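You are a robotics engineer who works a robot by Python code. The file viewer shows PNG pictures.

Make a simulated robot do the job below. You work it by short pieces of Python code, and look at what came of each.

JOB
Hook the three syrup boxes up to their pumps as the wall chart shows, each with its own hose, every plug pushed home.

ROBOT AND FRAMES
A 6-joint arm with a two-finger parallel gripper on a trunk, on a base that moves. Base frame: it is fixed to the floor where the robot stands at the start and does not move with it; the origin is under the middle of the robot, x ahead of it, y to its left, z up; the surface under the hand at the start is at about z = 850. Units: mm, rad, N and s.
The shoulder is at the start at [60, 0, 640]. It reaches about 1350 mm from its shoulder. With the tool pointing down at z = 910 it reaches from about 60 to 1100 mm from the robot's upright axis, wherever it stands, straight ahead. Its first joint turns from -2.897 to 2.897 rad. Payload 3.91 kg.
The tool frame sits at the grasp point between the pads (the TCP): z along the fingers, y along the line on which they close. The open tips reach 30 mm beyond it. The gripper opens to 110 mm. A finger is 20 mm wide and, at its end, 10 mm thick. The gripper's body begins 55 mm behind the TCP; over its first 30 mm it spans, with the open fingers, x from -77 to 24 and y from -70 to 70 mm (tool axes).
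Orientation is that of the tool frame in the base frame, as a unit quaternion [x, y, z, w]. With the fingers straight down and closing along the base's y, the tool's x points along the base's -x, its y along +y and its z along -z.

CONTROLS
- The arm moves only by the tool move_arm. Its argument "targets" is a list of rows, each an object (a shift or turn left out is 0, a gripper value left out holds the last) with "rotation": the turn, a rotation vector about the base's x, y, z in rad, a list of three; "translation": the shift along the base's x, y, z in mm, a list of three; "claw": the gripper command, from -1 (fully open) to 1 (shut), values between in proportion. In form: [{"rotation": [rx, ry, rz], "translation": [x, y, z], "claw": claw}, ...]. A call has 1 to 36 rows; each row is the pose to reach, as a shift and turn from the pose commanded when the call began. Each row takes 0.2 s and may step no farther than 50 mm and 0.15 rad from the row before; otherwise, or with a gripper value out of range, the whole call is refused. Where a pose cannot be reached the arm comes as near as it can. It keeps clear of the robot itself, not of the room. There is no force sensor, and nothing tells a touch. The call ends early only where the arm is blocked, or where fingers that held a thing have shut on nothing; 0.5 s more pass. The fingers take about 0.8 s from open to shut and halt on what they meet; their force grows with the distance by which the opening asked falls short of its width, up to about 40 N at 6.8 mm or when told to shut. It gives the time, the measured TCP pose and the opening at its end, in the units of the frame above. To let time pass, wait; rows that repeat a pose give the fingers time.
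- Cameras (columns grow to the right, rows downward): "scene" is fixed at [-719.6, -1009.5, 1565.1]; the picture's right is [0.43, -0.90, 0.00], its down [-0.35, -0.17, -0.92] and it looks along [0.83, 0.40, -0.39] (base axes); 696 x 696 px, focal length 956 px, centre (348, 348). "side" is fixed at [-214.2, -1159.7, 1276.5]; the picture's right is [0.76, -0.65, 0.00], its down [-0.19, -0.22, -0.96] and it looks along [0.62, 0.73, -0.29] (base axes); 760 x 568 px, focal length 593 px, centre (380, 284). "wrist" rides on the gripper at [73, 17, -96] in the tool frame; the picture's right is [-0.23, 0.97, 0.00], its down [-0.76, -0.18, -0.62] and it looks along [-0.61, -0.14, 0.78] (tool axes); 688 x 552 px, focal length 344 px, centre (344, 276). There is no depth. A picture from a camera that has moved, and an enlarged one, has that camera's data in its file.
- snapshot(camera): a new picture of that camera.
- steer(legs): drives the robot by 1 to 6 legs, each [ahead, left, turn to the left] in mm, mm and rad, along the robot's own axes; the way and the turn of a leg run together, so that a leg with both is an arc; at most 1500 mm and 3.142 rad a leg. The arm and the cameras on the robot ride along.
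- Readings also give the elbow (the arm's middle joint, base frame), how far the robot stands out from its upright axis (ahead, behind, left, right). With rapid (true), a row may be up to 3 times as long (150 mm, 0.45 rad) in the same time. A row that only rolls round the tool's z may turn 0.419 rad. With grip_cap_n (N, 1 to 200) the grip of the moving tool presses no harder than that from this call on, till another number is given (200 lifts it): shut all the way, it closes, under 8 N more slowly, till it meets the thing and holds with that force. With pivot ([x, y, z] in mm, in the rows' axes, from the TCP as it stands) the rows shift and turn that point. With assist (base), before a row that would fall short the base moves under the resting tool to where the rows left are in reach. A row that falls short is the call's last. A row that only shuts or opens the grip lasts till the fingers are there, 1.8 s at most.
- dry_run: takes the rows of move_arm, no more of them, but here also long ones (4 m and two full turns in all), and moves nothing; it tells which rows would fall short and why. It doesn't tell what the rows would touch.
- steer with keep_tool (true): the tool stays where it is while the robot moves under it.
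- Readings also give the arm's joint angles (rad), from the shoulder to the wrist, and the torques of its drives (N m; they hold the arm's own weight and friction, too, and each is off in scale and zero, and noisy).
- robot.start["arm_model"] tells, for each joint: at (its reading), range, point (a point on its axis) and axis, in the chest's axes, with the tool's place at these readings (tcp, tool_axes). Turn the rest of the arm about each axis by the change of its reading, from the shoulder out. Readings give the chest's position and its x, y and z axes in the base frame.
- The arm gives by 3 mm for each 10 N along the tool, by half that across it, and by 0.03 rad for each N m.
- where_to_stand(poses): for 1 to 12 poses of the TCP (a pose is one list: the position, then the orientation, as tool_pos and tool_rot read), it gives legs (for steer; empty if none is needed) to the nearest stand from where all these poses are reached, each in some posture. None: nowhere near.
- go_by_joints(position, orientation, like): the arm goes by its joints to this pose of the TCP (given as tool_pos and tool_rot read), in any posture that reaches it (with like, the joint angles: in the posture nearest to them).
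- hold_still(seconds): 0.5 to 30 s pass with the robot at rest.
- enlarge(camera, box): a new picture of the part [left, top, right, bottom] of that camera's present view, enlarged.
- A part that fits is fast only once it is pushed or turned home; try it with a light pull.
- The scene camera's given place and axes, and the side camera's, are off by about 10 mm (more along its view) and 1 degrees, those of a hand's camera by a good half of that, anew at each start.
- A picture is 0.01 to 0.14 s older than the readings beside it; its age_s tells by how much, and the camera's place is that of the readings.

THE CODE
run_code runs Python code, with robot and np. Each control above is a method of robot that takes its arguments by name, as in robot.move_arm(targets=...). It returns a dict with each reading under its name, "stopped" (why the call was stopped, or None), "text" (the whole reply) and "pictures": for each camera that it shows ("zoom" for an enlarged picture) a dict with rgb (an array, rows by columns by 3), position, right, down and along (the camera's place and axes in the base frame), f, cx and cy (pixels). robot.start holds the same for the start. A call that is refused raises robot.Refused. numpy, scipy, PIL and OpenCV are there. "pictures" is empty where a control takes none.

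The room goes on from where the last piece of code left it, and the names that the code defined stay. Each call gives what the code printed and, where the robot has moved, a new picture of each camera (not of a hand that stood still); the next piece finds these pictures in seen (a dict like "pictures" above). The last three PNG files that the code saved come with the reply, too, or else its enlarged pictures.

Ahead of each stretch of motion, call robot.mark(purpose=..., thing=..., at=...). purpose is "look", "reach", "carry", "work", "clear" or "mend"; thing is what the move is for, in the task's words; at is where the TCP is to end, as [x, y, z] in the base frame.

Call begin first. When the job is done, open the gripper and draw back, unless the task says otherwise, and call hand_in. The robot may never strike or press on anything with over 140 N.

Request:
begin()

```text
The code runs in /workdir/runs/start0.
clock: 0.0
tool_pos: [431.9, -408.5, 1267.0]
tool_rot: [0.001, 1.0, 0.0, -0.002]
width: 110.0
joint angles: [0.834, 0.017, 0.0, 1.18, 0.0, 1.943, -0.834]
joint torques: [0.59, -25.02, 1.13, -21.51, -0.11, -0.19, -0.4]
elbow: [99.4, -40.9, 1233.8]
robot x, y, heading: [-2.2, 0.7, -0.001]
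stands out: [554.0, 305.0, 305.0, 479.0]
chest position: [60.5, -1.6, 639.2]
chest axes: [[1.0, 0.0, -0.0023], [0.0, 1.0, 0.0015], [0.0023, -0.0015, 1.0]]
at 0 s; pictures: scene, wrist, side
```

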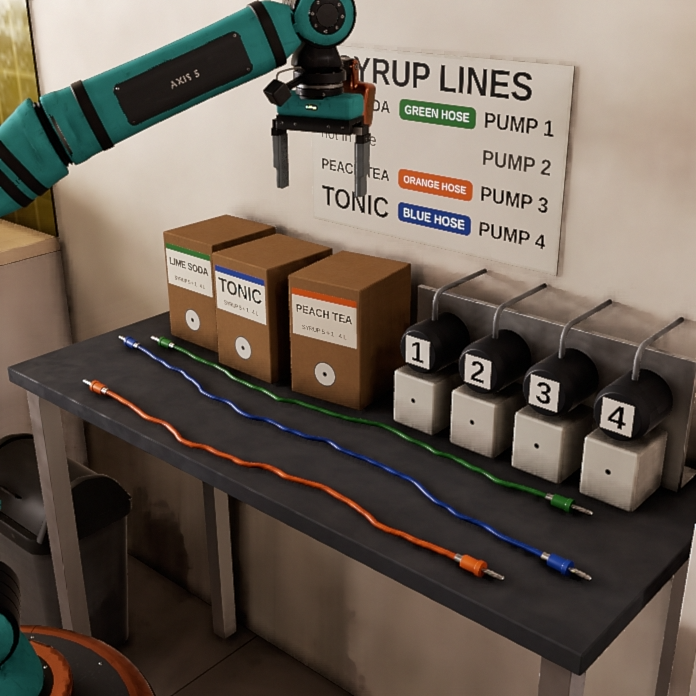

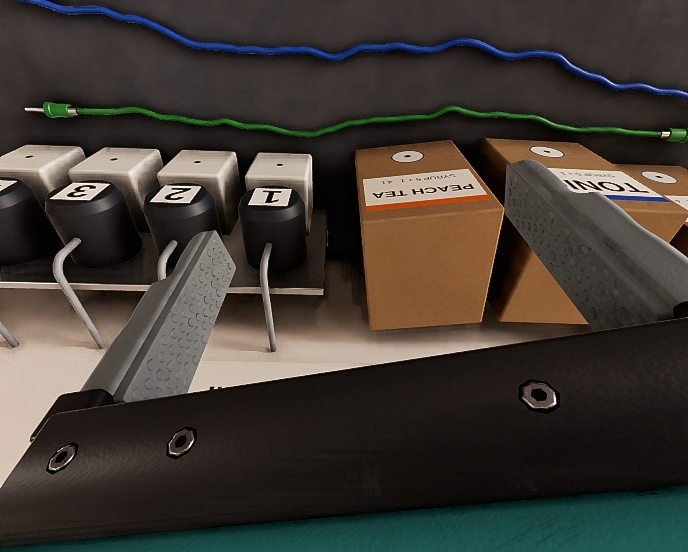

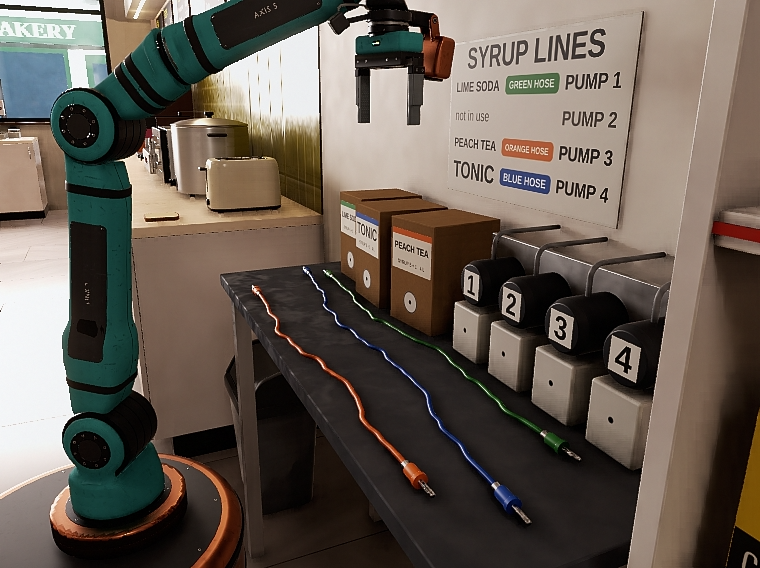

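```python
import json
from PIL import Image
s=robot.start
print({k:(v if k not in('pictures',) else None) for k,v in s.items()})
for k,p in s['pictures'].items():
    print(k,{a:b for a,b in p.items() if a!='rgb'})
r=robot.enlarge(camera='scene',box=[420,440,640,660])
r=robot.enlarge(camera='side',box=[380,400,620,560])
r=robot.enlarge(camera='scene',box=[60,280,280,440])
print({a:b for a,b in r['pictures']['zoom'].items() if a!='rgb'})
```

```text
{'stopped': None, 'text': 'clock: 0.0\ntool_pos: [431.9, -408.5, 1267.0]\ntool_rot: [0.001, 1.0, 0.0, -0.002]\nwidth: 110.0\njoint angles: [0.834, 0.017, 0.0, 1.18, 0.0, 1.943, -0.834]\njoint torques: [0.59, -25.02, 1.13, -21.51, -0.11, -0.19, -0.4]\nelbow: [99.4, -40.9, 1233.8]\nrobot x, y, heading: [-2.2, 0.7, -0.001]\nstands out: [554.0, 305.0, 305.0, 479.0]\nchest position: [60.5, -1.6, 639.2]\nchest axes: [[1.0, 0.0, -0.0023], [0.0, 1.0, 0.0015], [0.0023, -0.0015, 1.0]]', 'clock': 0.0, 'tool_pos': [431.9, -408.5, 1267.0], 'tool_rot': [0.001, 1.0, 0.0, -0.002], 'width': 110.0, 'joint angles': [0.834, 0.017, 0.0, 1.18, 0.0, 1.943, -0.834], 'joint torques': [0.59, -25.02, 1.13, -21.51, -0.11, -0.19, -0.4], 'elbow': [99.4, -40.9, 1233.8], 'robot x, y, heading': [-2.2, 0.7, -0.001], 'stands out': [554.0, 305.0, 305.0, 479.0], 'chest position': [60.5, -1.6, 639.2], 'chest axes': [[1.0, 0.0, -0.0023], [0.0, 1.0, 0.0015], [0.0023, -0.0015, 1.0]], 'pictures': None, 'arm_model': {'at': [0.83444, 0.01693, 0.0, 1.18002, 0.00035, 1.94342, -0.83427], 'range': [[-2.86234, 2.86234], [-1.46608, 2.05949], [0.0, 0.0], [0.03491, 2.56563], [-2.86234, 2.86234], [-2.00713, 2.00713], [-3.00197, 3.00197]], 'point': [[-1.1, 0.7, -149.3], [-1.5, 0.9, 0.7], [0.2, -1.0, 178.5], [35.0, -39.9, 592.7], [132.9, -148.0, 700.1], [365.2, -404.4, 836.9], [365.5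, -404.6, 766.9]], 'axis': [[0.0023, -0.0015, -1.0], [0.7409, 0.6716, 0.0007], [0.0, 0.0, 0.0], [0.7409, 0.6716, 0.0007], [0.6244, -0.6892, 0.3676], [0.7408, 0.6717, 0.001], [0.0034, -0.0022, -1.0]], 'slides': [False, False, False, False, False, False, False], 'tcp': [365.9, -404.9, 631.9], 'tool_axes': [[-1.0, 0.0, -0.0034], [0.0, 1.0, -0.0022], [0.0034, -0.0022, -1.0]]}}
scene {'position': array([ -719.6, -1009.5,  1565.1]), 'right': array([ 0.4347, -0.9006,  0.    ]), 'down': array([-0.3507, -0.1693, -0.9211]), 'along': array([ 0.8295,  0.4004, -0.3894]), 'f': 956.1, 'cx': 348.0, 'cy': 348.0, 'age_s': 0.088}
wrist {'position': array([ 358.1, -392.3, 1363.5]), 'right': array([2.269e-01, 9.740e-01, 7.000e-04]), 'down': array([ 0.7627, -0.178 ,  0.6218]), 'along': array([ 0.6057, -0.1406, -0.7832]), 'f': 344.3, 'cx': 344.0, 'cy': 276.0, 'age_s': 0.094}
side {'position': array([ -214.2, -1159.7,  1276.5]), 'right': array([ 0.7637, -0.6456,  0.    ]), 'down': array([-0.1897, -0.2244, -0.9559]), 'along': array([ 0.6171,  0.7299, -0.2938]), 'f': 593.1, 'cx': 380.0, 'cy': 284.0, 'age_s': 0.09}
{'position': array([ -719.6, -1009.5,  1565.1]), 'right': array([ 0.4347, -0.9006,  0.    ]), 'down': array([-0.3507, -0.1693, -0.9211]), 'along': array([ 0.8295,  0.4004, -0.3894]), 'f': 3024.8, 'cx': 911.1, 'cy': 310.0, 'age_s': 0.088}
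at 0 s; pictures: 002_zoom.png, 003_zoom.png, 004_zoom.png
```

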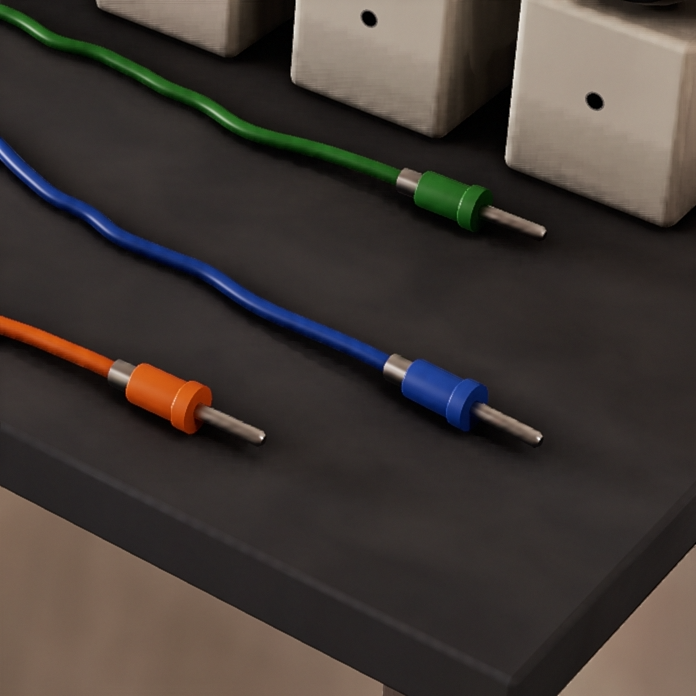

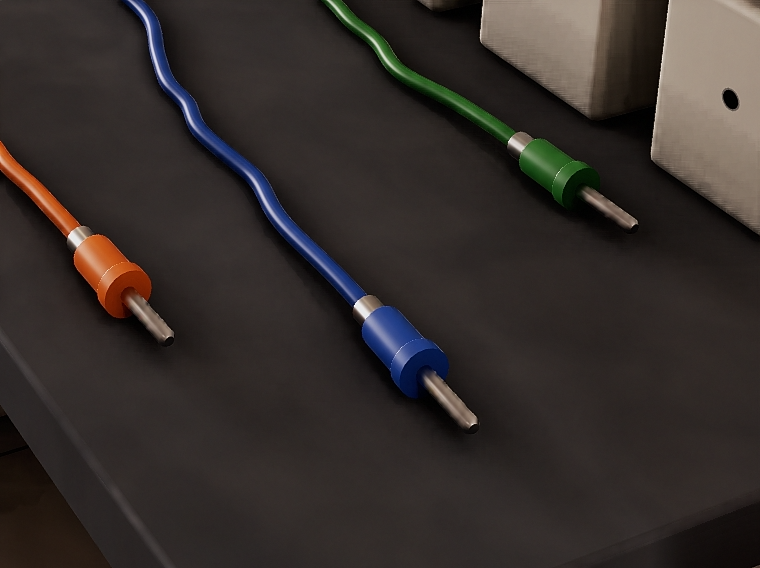

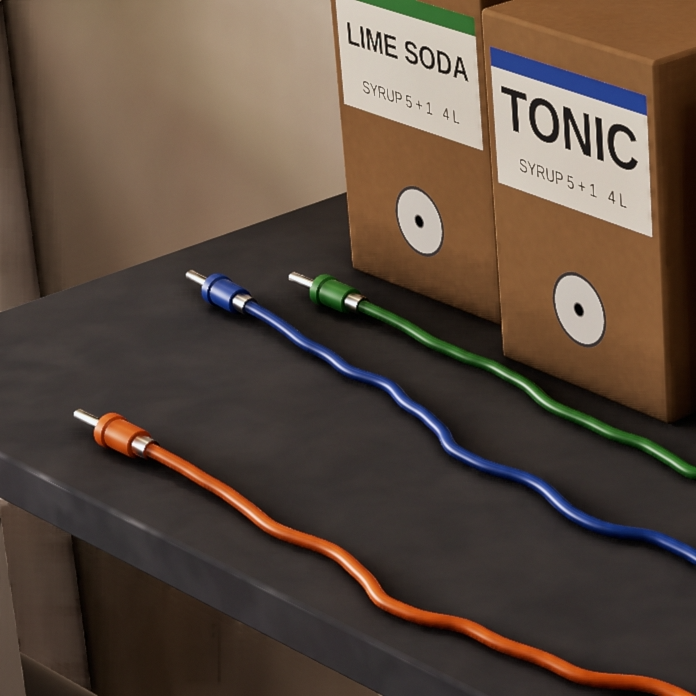

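```python
import cv2
Z={}
def zoom(cam,box,name=None):
    r=robot.enlarge(camera=cam,box=box); p=r['pictures']['zoom']
    if name: Z[name]=p
    return p
zoom('scene',[380,320,680,520],'sc_pumps')
zoom('side',[440,280,680,480],'sd_pumps')
zoom('wrist',[0,60,340,260],'w_pumps')
for k,p in Z.items(): print(k,p['rgb'].shape,p['f'],p['cx'],p['cy'])
```

```text
sc_pumps (696, 696, 3) 2218.2 -74.2 181.0
sd_pumps (568, 760, 3) 1684.4 -131.2 11.4
w_pumps (552, 688, 3) 696.8 696.1 510.7
at 0 s; pictures: 005_zoom.png, 006_zoom.png, 007_zoom.png
```

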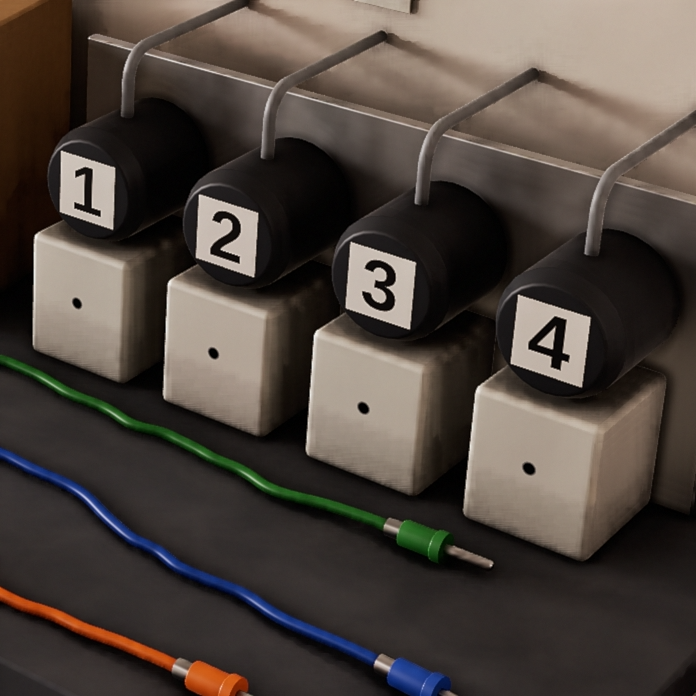

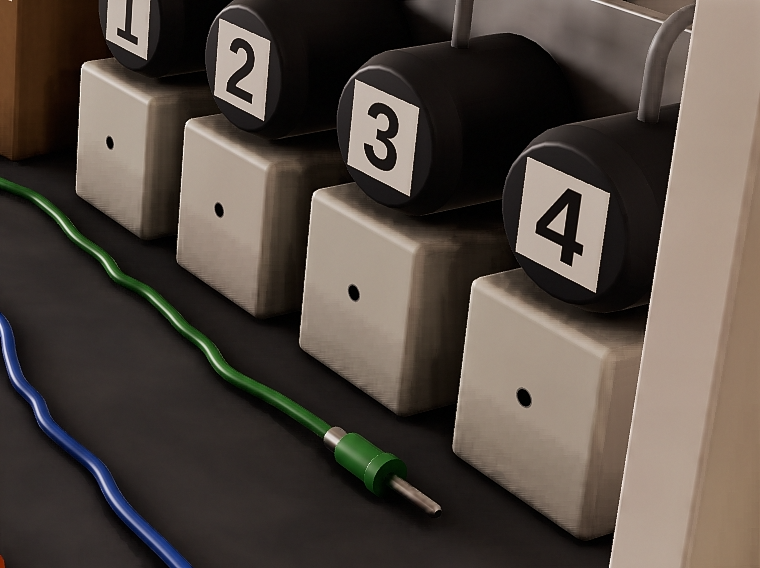

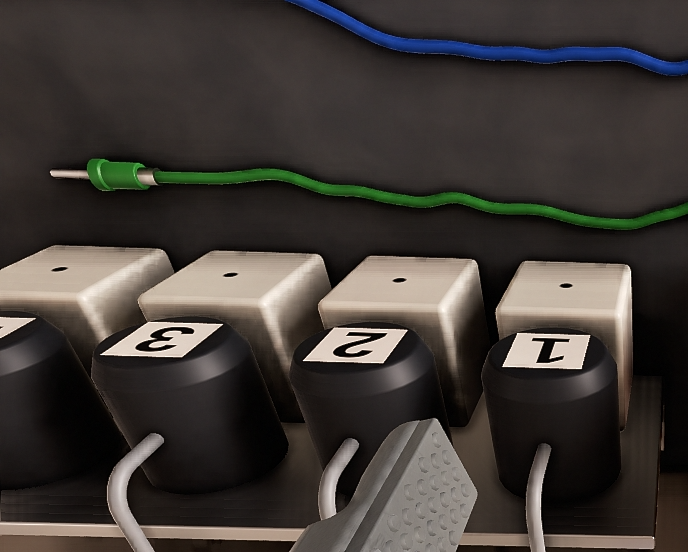

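```python
zoom('scene',[140,190,420,430],'sc_box')
zoom('side',[230,170,510,350],'sd_box')
zoom('wrist',[344,90,688,340],'w_box')
for k,p in Z.items(): print(k,p['rgb'].shape,p['f'],p['cx'],p['cy'])
```

```text
sc_pumps (696, 696, 3) 2218.2 -74.2 181.0
sd_pumps (568, 760, 3) 1684.4 -131.2 11.4
w_pumps (552, 688, 3) 696.8 696.1 510.7
sc_box (696, 696, 3) 2376.6 517.0 442.5
sd_box (568, 760, 3) 1609.9 407.1 349.1
w_box (552, 688, 3) 688.7 0.0 398.0
at 0 s; pictures: 008_zoom.png, 009_zoom.png, 010_zoom.png
```

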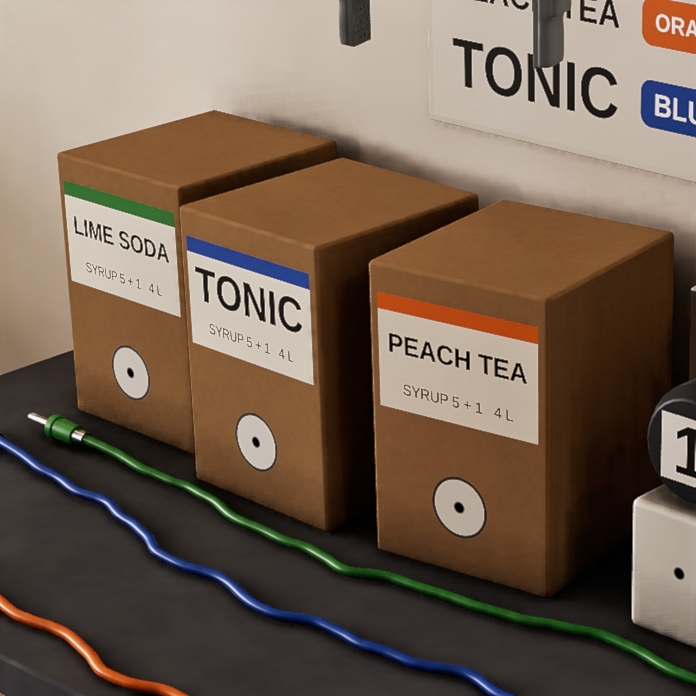

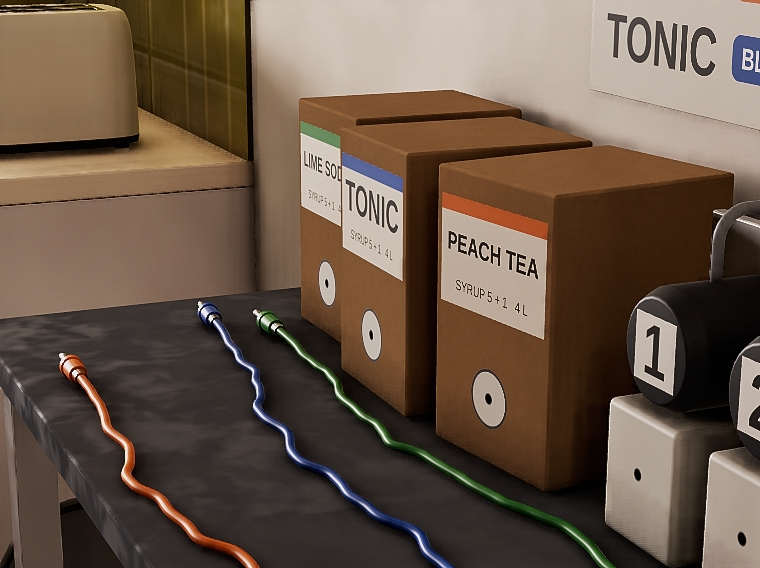

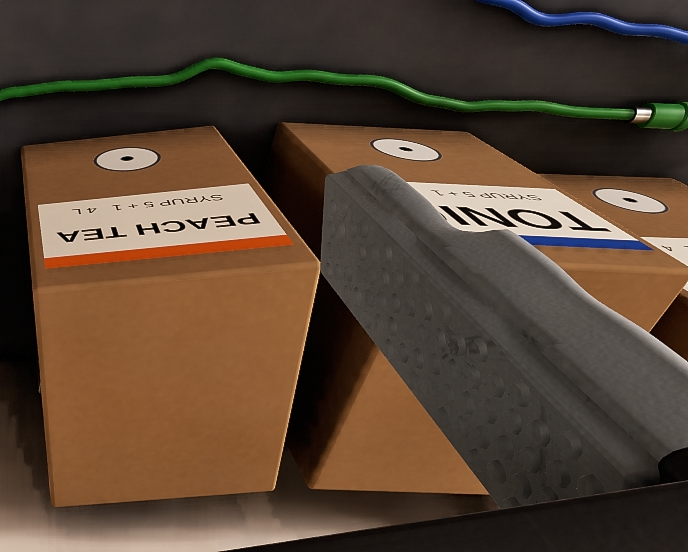

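```python
from scipy.spatial.transform import Rotation as Rot
from scipy.optimize import least_squares
from scipy import ndimage as ndi
np.set_printoptions(precision=2,suppress=True,linewidth=160)
P0=s['pictures']
SZ={'scene':(696,696),'side':(760,568),'wrist':(688,552)}
def zat(cam,u,v,k=6):
    W,H=SZ[cam]; w=W/k;h=H/k
    l=int(round(min(max(u-w/2,0),W-w))); t=int(round(min(max(v-h/2,0),H-h)))
    return zoom(cam,[l,t,min(W,l+int(round(w))),min(H,t+int(round(h)))])
def toorig(cam,p,uv):
    o=P0[cam]; return np.array([(uv[0]-p['cx'])/p['f']*o['f']+o['cx'],(uv[1]-p['cy'])/p['f']*o['f']+o['cy']])
def tozoom(cam,p,uv):
    o=P0[cam]; return np.array([(uv[0]-o['cx'])/o['f']*p['f']+p['cx'],(uv[1]-o['cy'])/o['f']*p['f']+p['cy']])
def darkblob(p,uv,rad=40):
    g=p['rgb'].astype(float).mean(2); u,v=int(uv[0]),int(uv[1])
    l,t=max(0,u-rad),max(0,v-rad); sub=g[t:v+rad,l:u+rad]
    sm=ndi.gaussian_filter(sub,2)
    yy,xx=np.mgrid[:sub.shape[0],:sub.shape[1]]
    d=np.hypot(xx+l-u,yy+t-v)
    i=np.unravel_index(np.argmin(sm+d*1.0),sm.shape)
    thr=(sm[i]+np.percentile(sub,70))/2
    lab,n=ndi.label(sub<thr); m=ndi.binary_fill_holes(lab==lab[i])
    return np.array([xx[m].mean()+l+.5,yy[m].mean()+t+.5]),m.sum(),(xx[m].max()-xx[m].min()+1,yy[m].max()-yy[m].min()+1)
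guess={'scene':dict(L=(192.5,320),T=(243,348),P=(324.6,374),p1=(413,400.6),p2=(472,422),p3=(536.5,446),p4=(608,472)),
'side':dict(L=(350.4,259.5),T=(366.8,278.6),P=(410,302),p1=(464.8,330.3),p2=(503.3,354),p3=(550.8,383),p4=(610.7,420)),
'wrist':dict(L=(659,177),T=(547,151.5),P=(407,156.3),p1=(280,164.8),p2=(197,162),p3=(114,159),p4=(29.6,156.6))}
OBS=[] # (camkey,name,uv)
for cam,gd in guess.items():
    for n,uv in gd.items():
        p=zat(cam,*uv); c,a,wh=darkblob(p,tozoom(cam,p,uv),30)
        o=toorig(cam,p,c); OBS.append((cam if cam!='wrist' else 'w0',n,o)); print(cam,n,o,a,wh)
```

```text
scene L [192.51 320.01] 271 (np.int64(16), np.int64(24))
scene T [242.99 347.91] 322 (np.int64(18), np.int64(25))
scene P [324.74 374.25] 441 (np.int64(23), np.int64(25))
scene p1 [413.21 400.77] 483 (np.int64(24), np.int64(27))
scene p2 [472.03 422.29] 558 (np.int64(26), np.int64(29))
scene p3 [536.66 445.92] 639 (np.int64(30), np.int64(31))
scene p4 [608.   472.03] 747 (np.int64(32), np.int64(32))
side L [350.42 259.77] 105 (np.int64(7), np.int64(19))
side T [366.78 278.83] 132 (np.int64(9), np.int64(20))
side P [409.99 302.38] 243 (np.int64(14), np.int64(23))
side p1 [464.9  330.27] 297 (np.int64(15), np.int64(27))
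side p2 [503.35 353.94] 394 (np.int64(18), np.int64(30))
side p3 [550.78 383.14] 543 (np.int64(23), np.int64(34))
side p4 [610.72 420.07] 789 (np.int64(29), np.int64(37))
wrist L [659.02 177.07] 315 (np.int64(39), np.int64(13))
wrist T [546.94 151.65] 298 (np.int64(37), np.int64(12))
wrist P [407.55 156.29] 351 (np.int64(36), np.int64(13))
wrist p1 [279.8 164.8] 342 (np.int64(35), np.int64(13))
wrist p2 [197.39 162.14] 351 (np.int64(37), np.int64(13))
wrist p3 [114.   159.44] 366 (np.int64(40), np.int64(13))
wrist p4 [ 29.51 156.71] 373 (np.int64(43), np.int64(13))
at 0 s; pictures: 029_zoom.png, 030_zoom.png, 031_zoom.png
```

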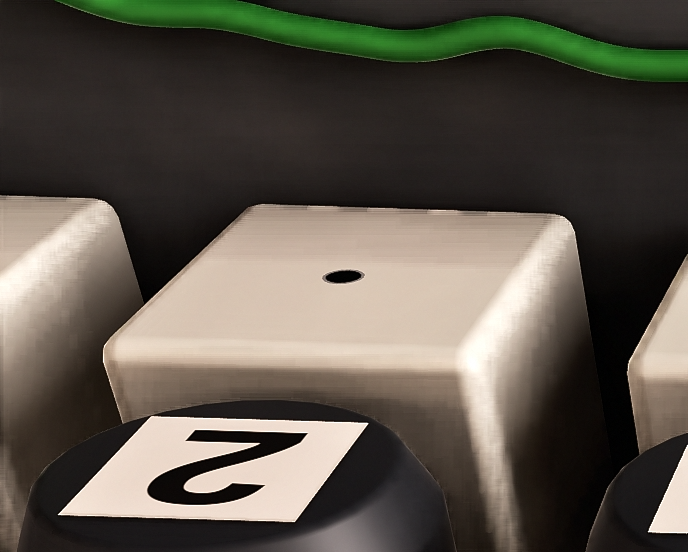

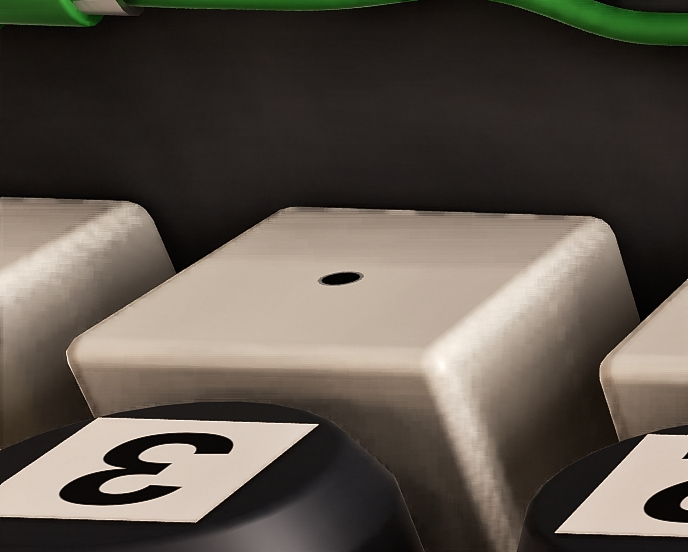

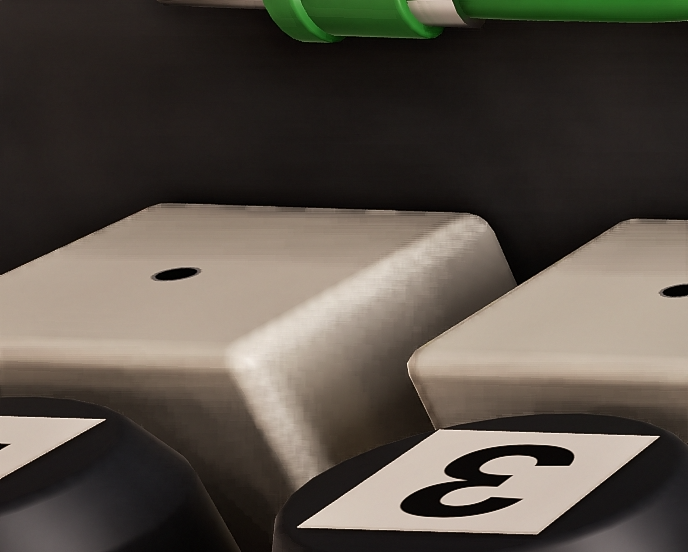

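```python
Z['sc_f0']=zoom('scene',[262,92,378,208])
Z['sd_f0']=zoom('side',[330,40,457,135])
Z['sd_f0b']=zoom('side',[300,0,490,142])
def ray(p,uv):
    d=p['along']+p['right']*(uv[0]-p['cx'])/p['f']+p['down']*(uv[1]-p['cy'])/p['f']; return np.array(p['position']),d/np.linalg.norm(d)
def tri(rays):
    A=np.zeros((3,3));b=np.zeros(3)
    for o,d in rays:
        M=np.eye(3)-np.outer(d,d);A+=M;b+=M@o
    x=np.linalg.solve(A,b); return x,[np.linalg.norm(np.cross(x-o,d)) for o,d in rays]
for n in guess['scene']:
    print(n,*tri([ray(P0['wrist' if c=='w0' else c],uv) for c,m,uv in OBS if m==n]))
```

```text
L [643.99 -24.31 912.1 ] [np.float64(9.963302711526087), np.float64(10.411835122862753), np.float64(10.74887148160876)]
T [ 574.26 -175.92  909.95] [np.float64(10.431977952796263), np.float64(9.297558418141199), np.float64(10.608919249963648)]
P [ 540.39 -353.08  907.44] [np.float64(11.214283614798893), np.float64(8.104843230640668), np.float64(10.173902102452146)]
p1 [ 512.65 -521.97  906.32] [np.float64(11.468937067424847), np.float64(7.531212274957287), np.float64(9.107055487247806)]
p2 [ 483.3  -628.5   906.37] [np.float64(11.408665401578963), np.float64(7.547830506464684), np.float64(8.25455180935923)]
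p3 [ 453.79 -735.05  906.65] [np.float64(11.393405175083986), np.float64(7.804835394546705), np.float64(7.409980903752545)]
p4 [ 424.15 -841.56  907.09] [np.float64(11.426547101180539), np.float64(8.255946803252408), np.float64(6.52943946001522)]
at 0 s; pictures: 032_zoom.png, 033_zoom.png, 034_zoom.png
```

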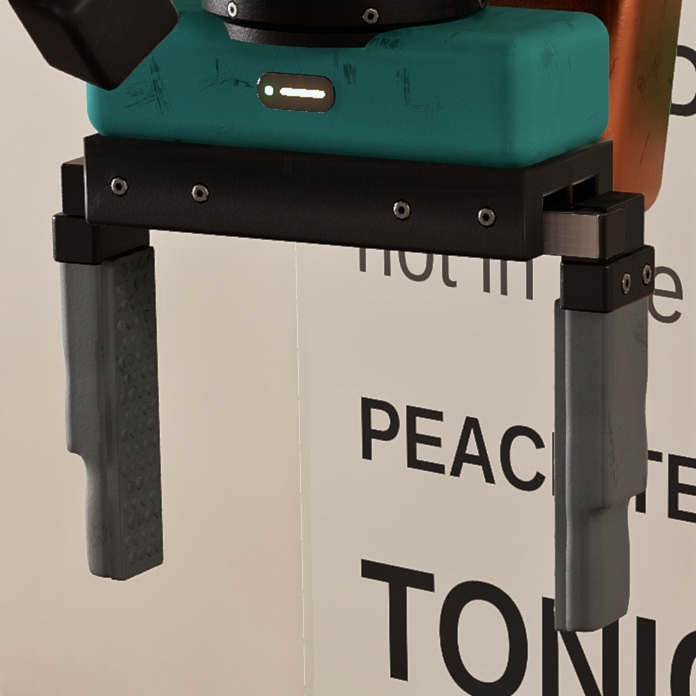

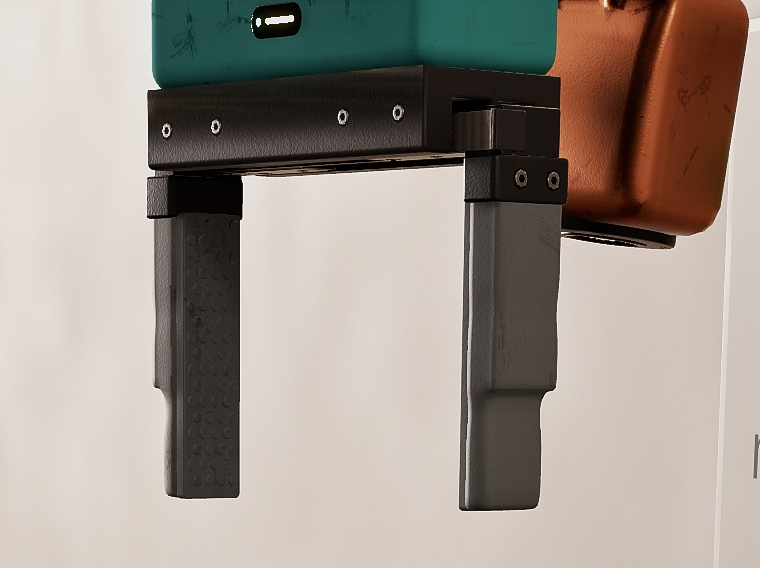

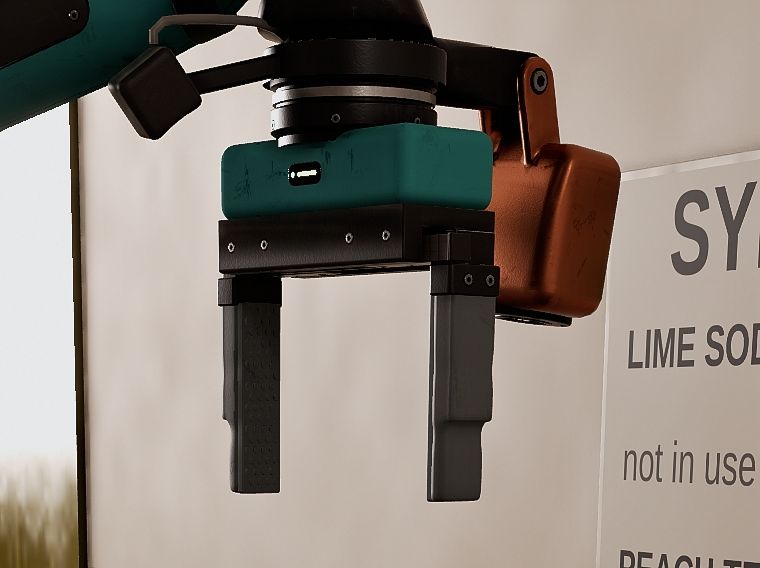

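```python
def grid(img,step=50):
    im=img.copy()
    for x in range(0,im.shape[1],step):
        cv2.line(im,(x,0),(x,6),(255,255,0),1); cv2.putText(im,str(x),(x+1,16),0,0.35,(255,255,0),1)
    for y in range(0,im.shape[0],step):
        cv2.line(im,(0,y),(6,y),(255,255,0),1); cv2.putText(im,str(y),(8,y+4),0,0.35,(255,255,0),1)
    return im
def save(img,name): Image.fromarray(np.ascontiguousarray(img).astype(np.uint8)).save(name)
Z['sc_gp']=zat('scene',560,540)
Z['sd_gp']=zat('side',540,478)
Z['w_gp']=zat('wrist',55,110)
```

```text
at 0 s; pictures: 035_zoom.png, 036_zoom.png, 037_zoom.png
```

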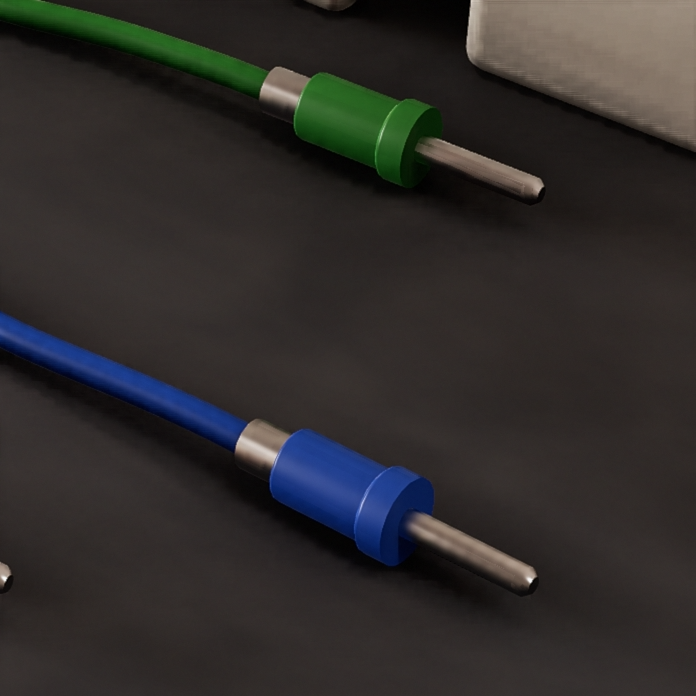

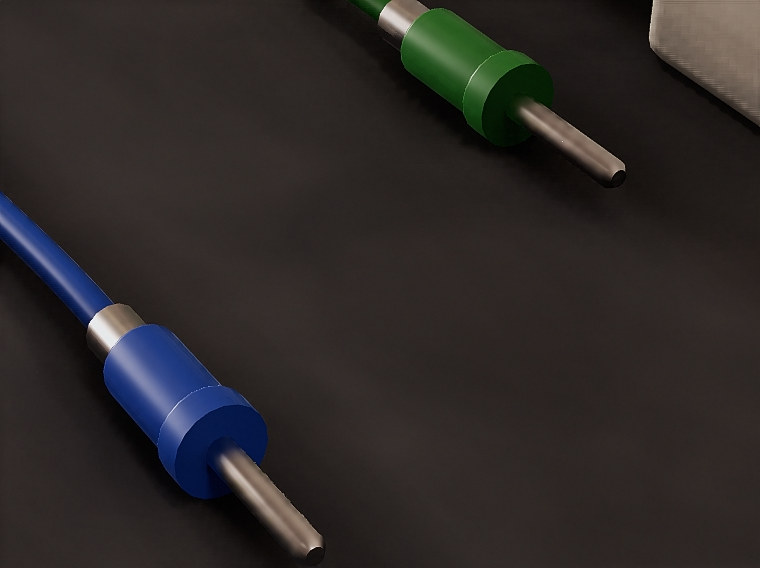

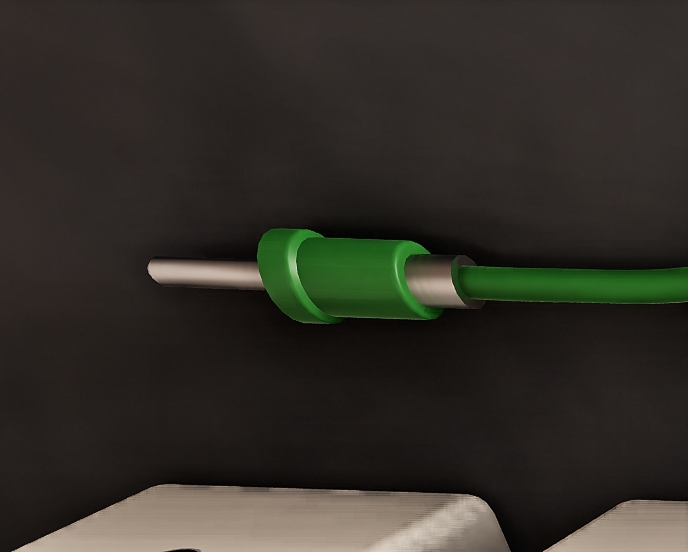

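```python
Z['sc_gb']=zat('scene',130,362)
Z['sd_gb']=zat('side',295,280)
Z['w_gb']=zat('wrist',660,135)
```

```text
at 0 s; pictures: 038_zoom.png, 039_zoom.png, 040_zoom.png
```

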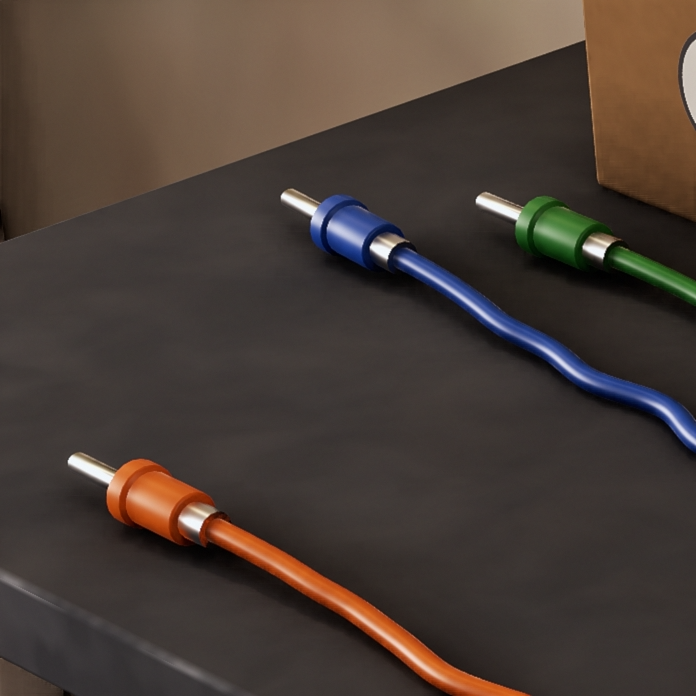

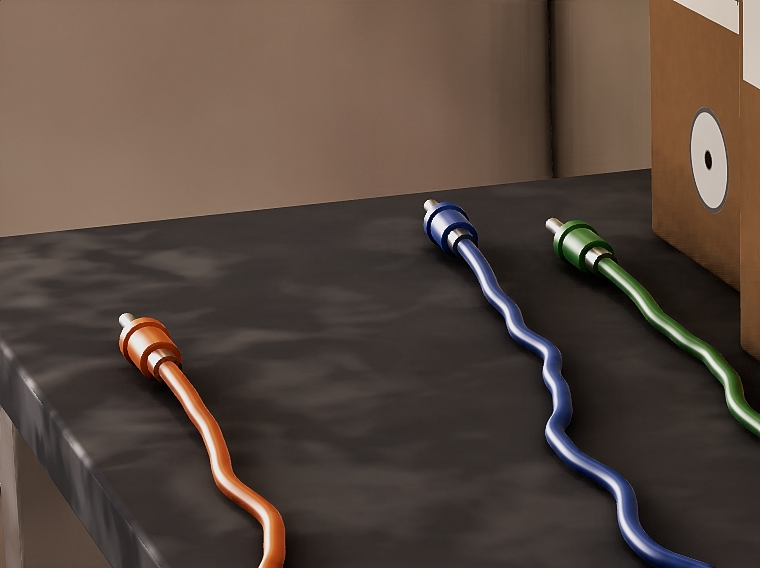

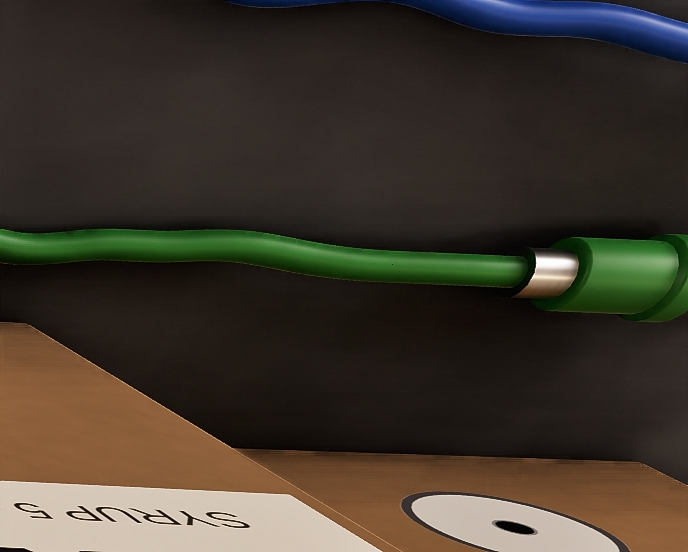

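```python
Z['sc_op']=zat('scene',478,566)
Z['sd_op']=zat('side',418,478)
Z['w_f1']=zat('wrist',205,262)
Z['w_f2']=zat('wrist',535,195)
save(np.hstack([Z['sc_op']['rgb'][:568],Z['sd_op']['rgb']]),'a.png')
save(np.hstack([Z['w_f1']['rgb'],Z['w_f2']['rgb']]),'b.png')
```

```text
at 0 s; pictures: a.png, b.png
```

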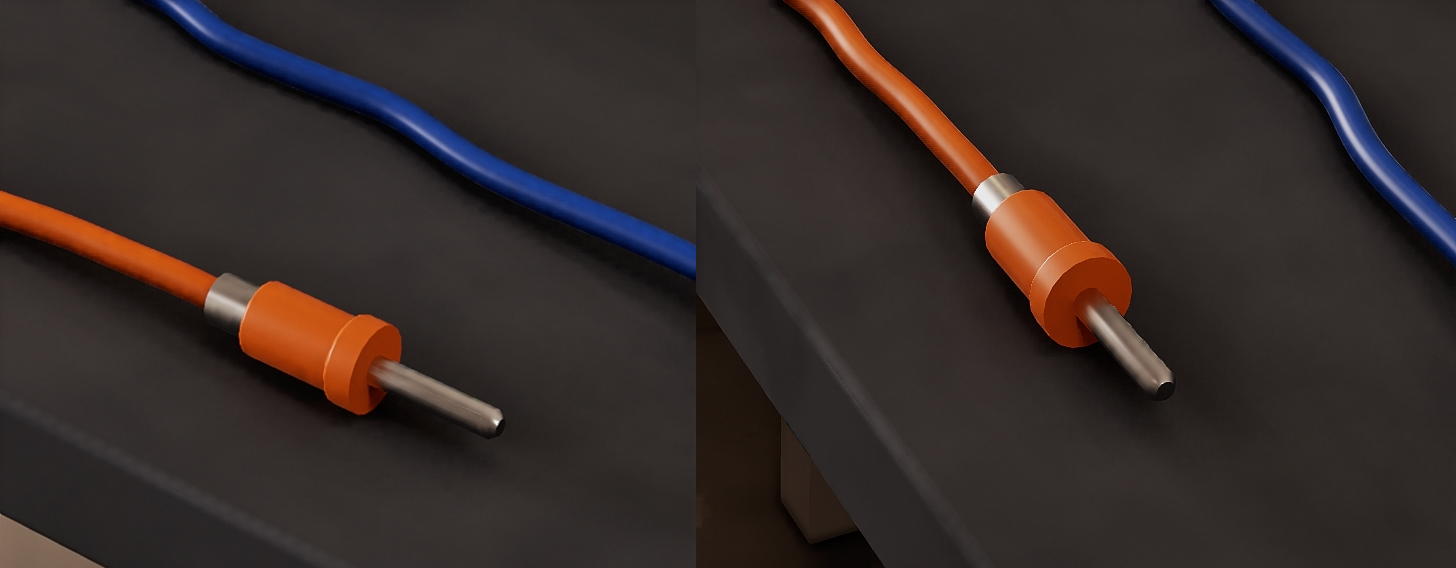

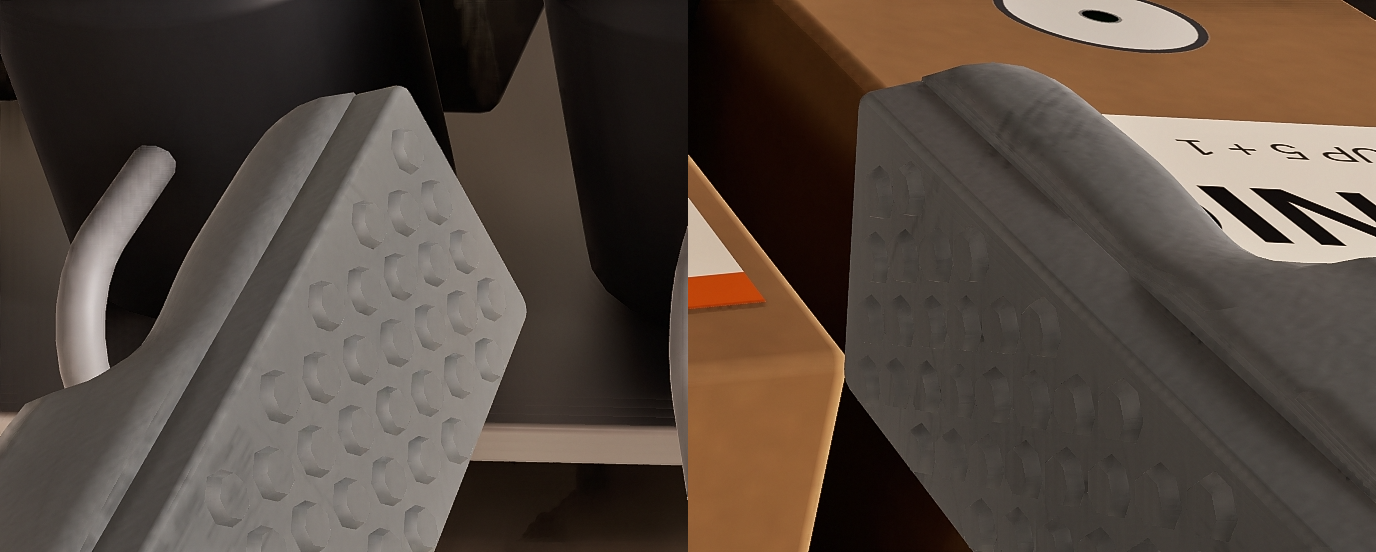

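```python
def meta(p): return {k:(np.array(v,float) if k in('position','right','down','along') else v) for k,v in p.items() if k!='rgb'}
def pose(r): return np.array(r['tool_pos'],float),Rot.from_quat(r['tool_rot']).as_matrix()
POSES={0:pose(s)}
# camera frame in tool frame (nominal)
def camR(p):
    M=np.array([p['right'],p['down'],p['along']]).T; U,_,Vt=np.linalg.svd(M); return U@Vt
O=[] # cam, meta, uv, name, pose id, sigma(px in that picture)
def add(cam,p,name,uv,pid=0,sig=1.5): O.append((cam,meta(p),np.array(uv,float),name,pid,sig))
for c,n,uv in OBS:
    cam='wrist' if c=='w0' else c; add(cam,P0[cam],n,uv,0,0.12)
for n,uv in dict(s1=(119.5,186.5),s2=(200.5,193.5),s3=(402,210.5),s4=(486.5,217.5),fPa=(124,581),fPb=(163,564),fMa=(554,630)).items(): add('scene',Z['sc_f0'],n,uv)
for n,uv in dict(s1=(166.7,131),s2=(215.7,127),s3=(342.8,117.3),s4=(398.3,113),fPa=(184,499),fPb=(240,497.5),fMa=(459,509)).items(): add('side',Z['sd_f0'],n,uv)
for n,uv in dict(s4=(62,459),s3=(181,442),s2=(539,396)).items(): add('wrist',P0['wrist'],n,uv,0,1.5)
add('wrist',Z['w_f1'],'fMa',(404,84),0,5);add('wrist',Z['w_f1'],'fMb',(528,312),0,5)
add('wrist',Z['w_f2'],'fPa',(173,92),0,5);add('wrist',Z['w_f2'],'fPb',(156,382),0,5)
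add('scene',Z['sc_gp'],'gp_tip',(541,194));add('side',Z['sd_gp'],'gp_tip',(619,178.5));add('wrist',Z['w_gp'],'gp_tip',(152,270),0,3)
add('scene',Z['sc_gp'],'bp_tip',(534,585));add('side',Z['sd_gp'],'bp_tip',(316,556))
add('scene',Z['sc_op'],'op_tip',(500,427.5));add('side',Z['sd_op'],'op_tip',(1165.5-696,390.5))
add('scene',Z['sc_gb'],'gb_tip',(479,198),0,2.5);add('side',Z['sd_gb'],'gb_tip',(550,223),0,2.5)
add('scene',Z['sc_gb'],'bb_tip',(284,194),0,2.5);add('side',Z['sd_gb'],'bb_tip',(429.5,204.5),0,2.5)
add('scene',Z['sc_gb'],'ob_tip',(71,459),0,2.5);add('side',Z['sd_gb'],'ob_tip',(125,318.5),0,2.5)
add('scene',Z['sc_gb'],'gb_end',(615,256),0,2);add('side',Z['sd_gb'],'gb_end',(604,264),0,2);add('wrist',Z['w_gb'],'gb_end',(519,272),0,3)
add('scene',Z['sc_gb'],'bb_end',(400,257),0,2);add('side',Z['sd_gb'],'bb_end',(464,245),0,2)
add('scene',Z['sc_gb'],'ob_end',(213,529),0,2);add('side',Z['sd_gb'],'ob_end',(166,369),0,2)
# label corners (coarse)
for n,a,b,c in [('P_tl',(377.5,292),(442.5,193),(292,245)),('P_tr',(538.5,326),(548,222.5),(44.5,269.5)),('P_bl',(380.5,405),(441,299),(249,183.5)),('P_br',(538,444.5),(544,339.5),(38.5,205)),
 ('T_tl',(187,236),(341.5,152),(652,250.5)),('T_tr',(310,276),(403,179),None),('T_bl',(193,339),(342,245),(556,190)),('T_br',(313.5,385),(402.5,281),None),
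 ('L_tl',(64,181),(300,121.5),None),('L_tr',(174,212.5),None,None),('L_bl',(72,280),(301.5,205),None),('L_br',(180,317),None,(639,237.5))]:
    add('scene',Z['sc_box'],n,a,0,1)
    if b: add('side',Z['sd_box'],n,b,0,1)
    if c: add('wrist',Z['w_box'],n,c,0,1.5)
CAL={'scene':np.zeros(6),'side':np.zeros(6),'wrist':np.zeros(6)}
def cam_of(cam,p,cal=None):
    c=(cal or CAL)[cam]; R=camR(p)
    return np.array(p['position'])+R@c[:3], R@Rot.from_rotvec(c[3:]).as_matrix()
def proj(cam,p,X,cal=None):
    o,R=cam_of(cam,p,cal); q=(np.asarray(X)-o)@R
    return np.stack([q[...,0]/q[...,2]*p['f']+p['cx'],q[...,1]/q[...,2]*p['f']+p['cy']],-1)
def cray(cam,p,uv):
    o,R=cam_of(cam,p); d=R@np.array([(uv[0]-p['cx'])/p['f'],(uv[1]-p['cy'])/p['f'],1]); return o,d/np.linalg.norm(d)
def onz(cam,p,uv,z):
    o,d=cray(cam,p,uv); return o+d*(z-o[2])/d[2]
def toolpts(t):
    return dict(s1=[t[0],t[2],t[1]],s2=[t[0],t[3],t[1]],s3=[t[0],-t[3],t[1]],s4=[t[0],-t[2],t[1]],fPa=[10,55,30],fPb=[-10,55,30],fMa=[10,-55,30],fMb=[-10,-55,30])
TP=np.array([24,-65,48,26.]); PT={}
def BA(verbose=True):
    global TP,CAL,DP
    tn=set(toolpts(TP))
    names=sorted({o[3] for o in O if isinstance(o[3],str) and o[3] not in tn and sum(isinstance(q[3],str) and q[3]==o[3] for q in O)>=2})
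    for n in names:
        if n not in PT: PT[n]=tri([cray(o[0],o[1],o[2]) for o in O if isinstance(o[3],str) and o[3]==n])[0]
    use=[o for o in O if (not isinstance(o[3],str)) or o[3] in tn or o[3] in names]
    Rs=[camR(o[1]) for o in use]
    pids=sorted(POSES)
    x0=np.concatenate([CAL['scene'],CAL['side'],CAL['wrist'],TP]+[PT[n] for n in names]+[np.zeros(6*len(pids))])
    def unpack(x):
        k=22+3*len(names)
        return {'scene':x[:6],'side':x[6:12],'wrist':x[12:18]},x[18:22],{n:x[22+3*i:25+3*i] for i,n in enumerate(names)},{p:x[k+6*i:k+6*i+6] for i,p in enumerate(pids)}
    def f(x,det=False):
        cal,t,pt,dp=unpack(x); tp=toolpts(t); r=[]
        cR={c:Rot.from_rotvec(v[3:]).as_matrix() for c,v in cal.items()}
        dR={p:Rot.from_rotvec(v[3:]).as_matrix() for p,v in dp.items()}
        for (cam,p,uv,n,pid,sig),R0 in zip(use,Rs):
            tpos,tR=POSES[pid]
            if not isinstance(n,str): X=tpos+dp[pid][:3]+dR[pid]@tR@np.array(n,float)
            elif n in tp: X=tpos+dp[pid][:3]+dR[pid]@tR@np.array(tp[n],float)
            else: X=pt[n]
            o=p['position']+R0@cal[cam][:3]; R=R0@cR[cam]
            if cam=='wrist': o=tpos+dp[pid][:3]+dR[pid]@(o-tpos); R=dR[pid]@R
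            q=(X-o)@R
            r.append((np.array([q[0]/q[2]*p['f']+p['cx'],q[1]/q[2]*p['f']+p['cy']])-uv)/sig)
        if det: return r
        pr=[cal['scene']/[10,10,15,.017,.017,.017],cal['side']/[10,10,15,.017,.017,.017],cal['wrist']/[5,5,7,.01,.01,.01]]
        pr+=[v/[.4,.4,.4,.002,.002,.002] for v in dp.values()]
        pr.append(np.array([pt[a][2]-pt[b][2] for a,b in [('p1','p2'),('p2','p3'),('p3','p4'),('L','T'),('T','P')]])/0.1)
        pr.append(np.array([pt[a][2]-pt[b][2] for a,b in [('gp_tip','bp_tip'),('bp_tip','op_tip'),('P_tl','P_tr'),('T_tl','P_tl'),('P_bl','P_br'),('gb_end','ob_end'),('gb_end','bb_end')]])/0.7)
        pr.append(np.concatenate([(pt[a]-pt[b])[:2] for a,b in [('P_tl','P_bl'),('P_tr','P_br'),('T_tl','T_bl'),('T_tr','T_br'),('L_tl','L_bl')]])/0.2)
        return np.concatenate(r+pr)
    res=least_squares(f,x0,x_scale='jac',loss='soft_l1',f_scale=2)
    CAL,TP,pt,DP=unpack(res.x); PT.update(pt)
    if verbose:
        cov=np.linalg.pinv(res.jac.T@res.jac,rcond=1e-15,hermitian=True); sd=unpack(np.sqrt(np.diag(cov)))
        print('cost',res.cost,len(res.fun)-len(x0))
        for c in CAL: print(c,CAL[c][:3],np.degrees(CAL[c][3:]),'sd',sd[0][c][:3],np.degrees(sd[0][c][3:]))
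        print(TP)
        for n in names:
            if verbose is True or n in verbose: print(n,PT[n],sd[2][n])
        for o,r in zip(use,f(res.x,True)):
            if np.abs(r).max()>2: print('out',o[0],o[3],o[4],r)
BA()
```

```text
cost 54.300642518798526 117
scene [-9.23  3.78 10.46] [-0.35  0.17  0.38] sd [3.82 2.91 3.95] [0.13 0.16 0.12]
side [-5.76  3.64 26.35] [ 0.33  0.24 -0.33] sd [2.85 1.47 2.86] [0.08 0.17 0.15]
wrist [-4.19  0.58 12.54] [-0.36 -0.2   0.71] sd [0.21 0.49 0.34] [0.2  0.11 0.11]
[ 23.46 -62.86  45.28  24.85]
L [653.13 -21.54 903.53] [1.89 1.38 1.2 ]
L_bl [669.09  36.89 963.63] [2.75 2.39 1.47]
L_br [643.44 -66.79 959.09] [ 5.17 11.71  3.77]
L_tl [ 669.09   36.89 1041.05] [2.75 2.39 1.25]
P [ 541.9  -353.1   903.53] [1.2  0.67 1.19]
P_bl [ 550.01 -292.29  962.83] [1.18 0.85 1.14]
P_br [ 533.77 -414.15  962.85] [1.07 0.74 1.14]
P_tl [ 550.02 -292.34 1041.57] [1.17 0.84 0.93]
P_tr [ 533.79 -414.19 1042.25] [1.06 0.73 0.94]
T [ 579.45 -175.49  903.52] [1.44 0.95 1.2 ]
T_bl [ 596.21 -117.53  965.16] [1.62 1.27 1.25]
T_br [ 561.32 -235.21  963.14] [1.96 1.55 1.33]
T_tl [ 596.23 -117.56 1041.55] [1.61 1.27 0.98]
T_tr [ 561.33 -235.24 1040.87] [1.95 1.55 1.12]
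bb_end [582.12  52.68 863.62] [2.57 2.19 1.51]
bb_tip [607.35 116.56 863.71] [3.66 3.47 2.09]
bp_tip [ 237.42 -855.25  864.18] [1.94 1.44 1.37]
gb_end [610.58  -7.05 863.61] [2.14 1.6  1.44]
gb_tip [629.19  57.44 864.37] [3.66 3.3  2.09]
gp_tip [ 375.6  -826.68  864.29] [1.79 1.37 1.32]
ob_end [403.48 -17.58 863.57] [1.91 2.02 1.49]
ob_tip [422.6   47.92 863.85] [2.78 2.87 1.92]
op_tip [ 194.58 -762.13  864.09] [1.8  1.29 1.4 ]
p1 [ 512.4  -519.83  903.6 ] [1.16 0.75 1.2 ]
p2 [ 482.9  -624.3   903.61] [1.25 0.91 1.2 ]
p3 [ 453.44 -728.73  903.61] [1.42 1.13 1.2 ]
p4 [ 423.93 -833.19  903.61] [1.64 1.39 1.21]
out scene L_br 0 [-10.11  -0.94]
out wrist L_br 0 [-13.28   0.49]
at 0 s; pictures: none, as the robot has not moved
```

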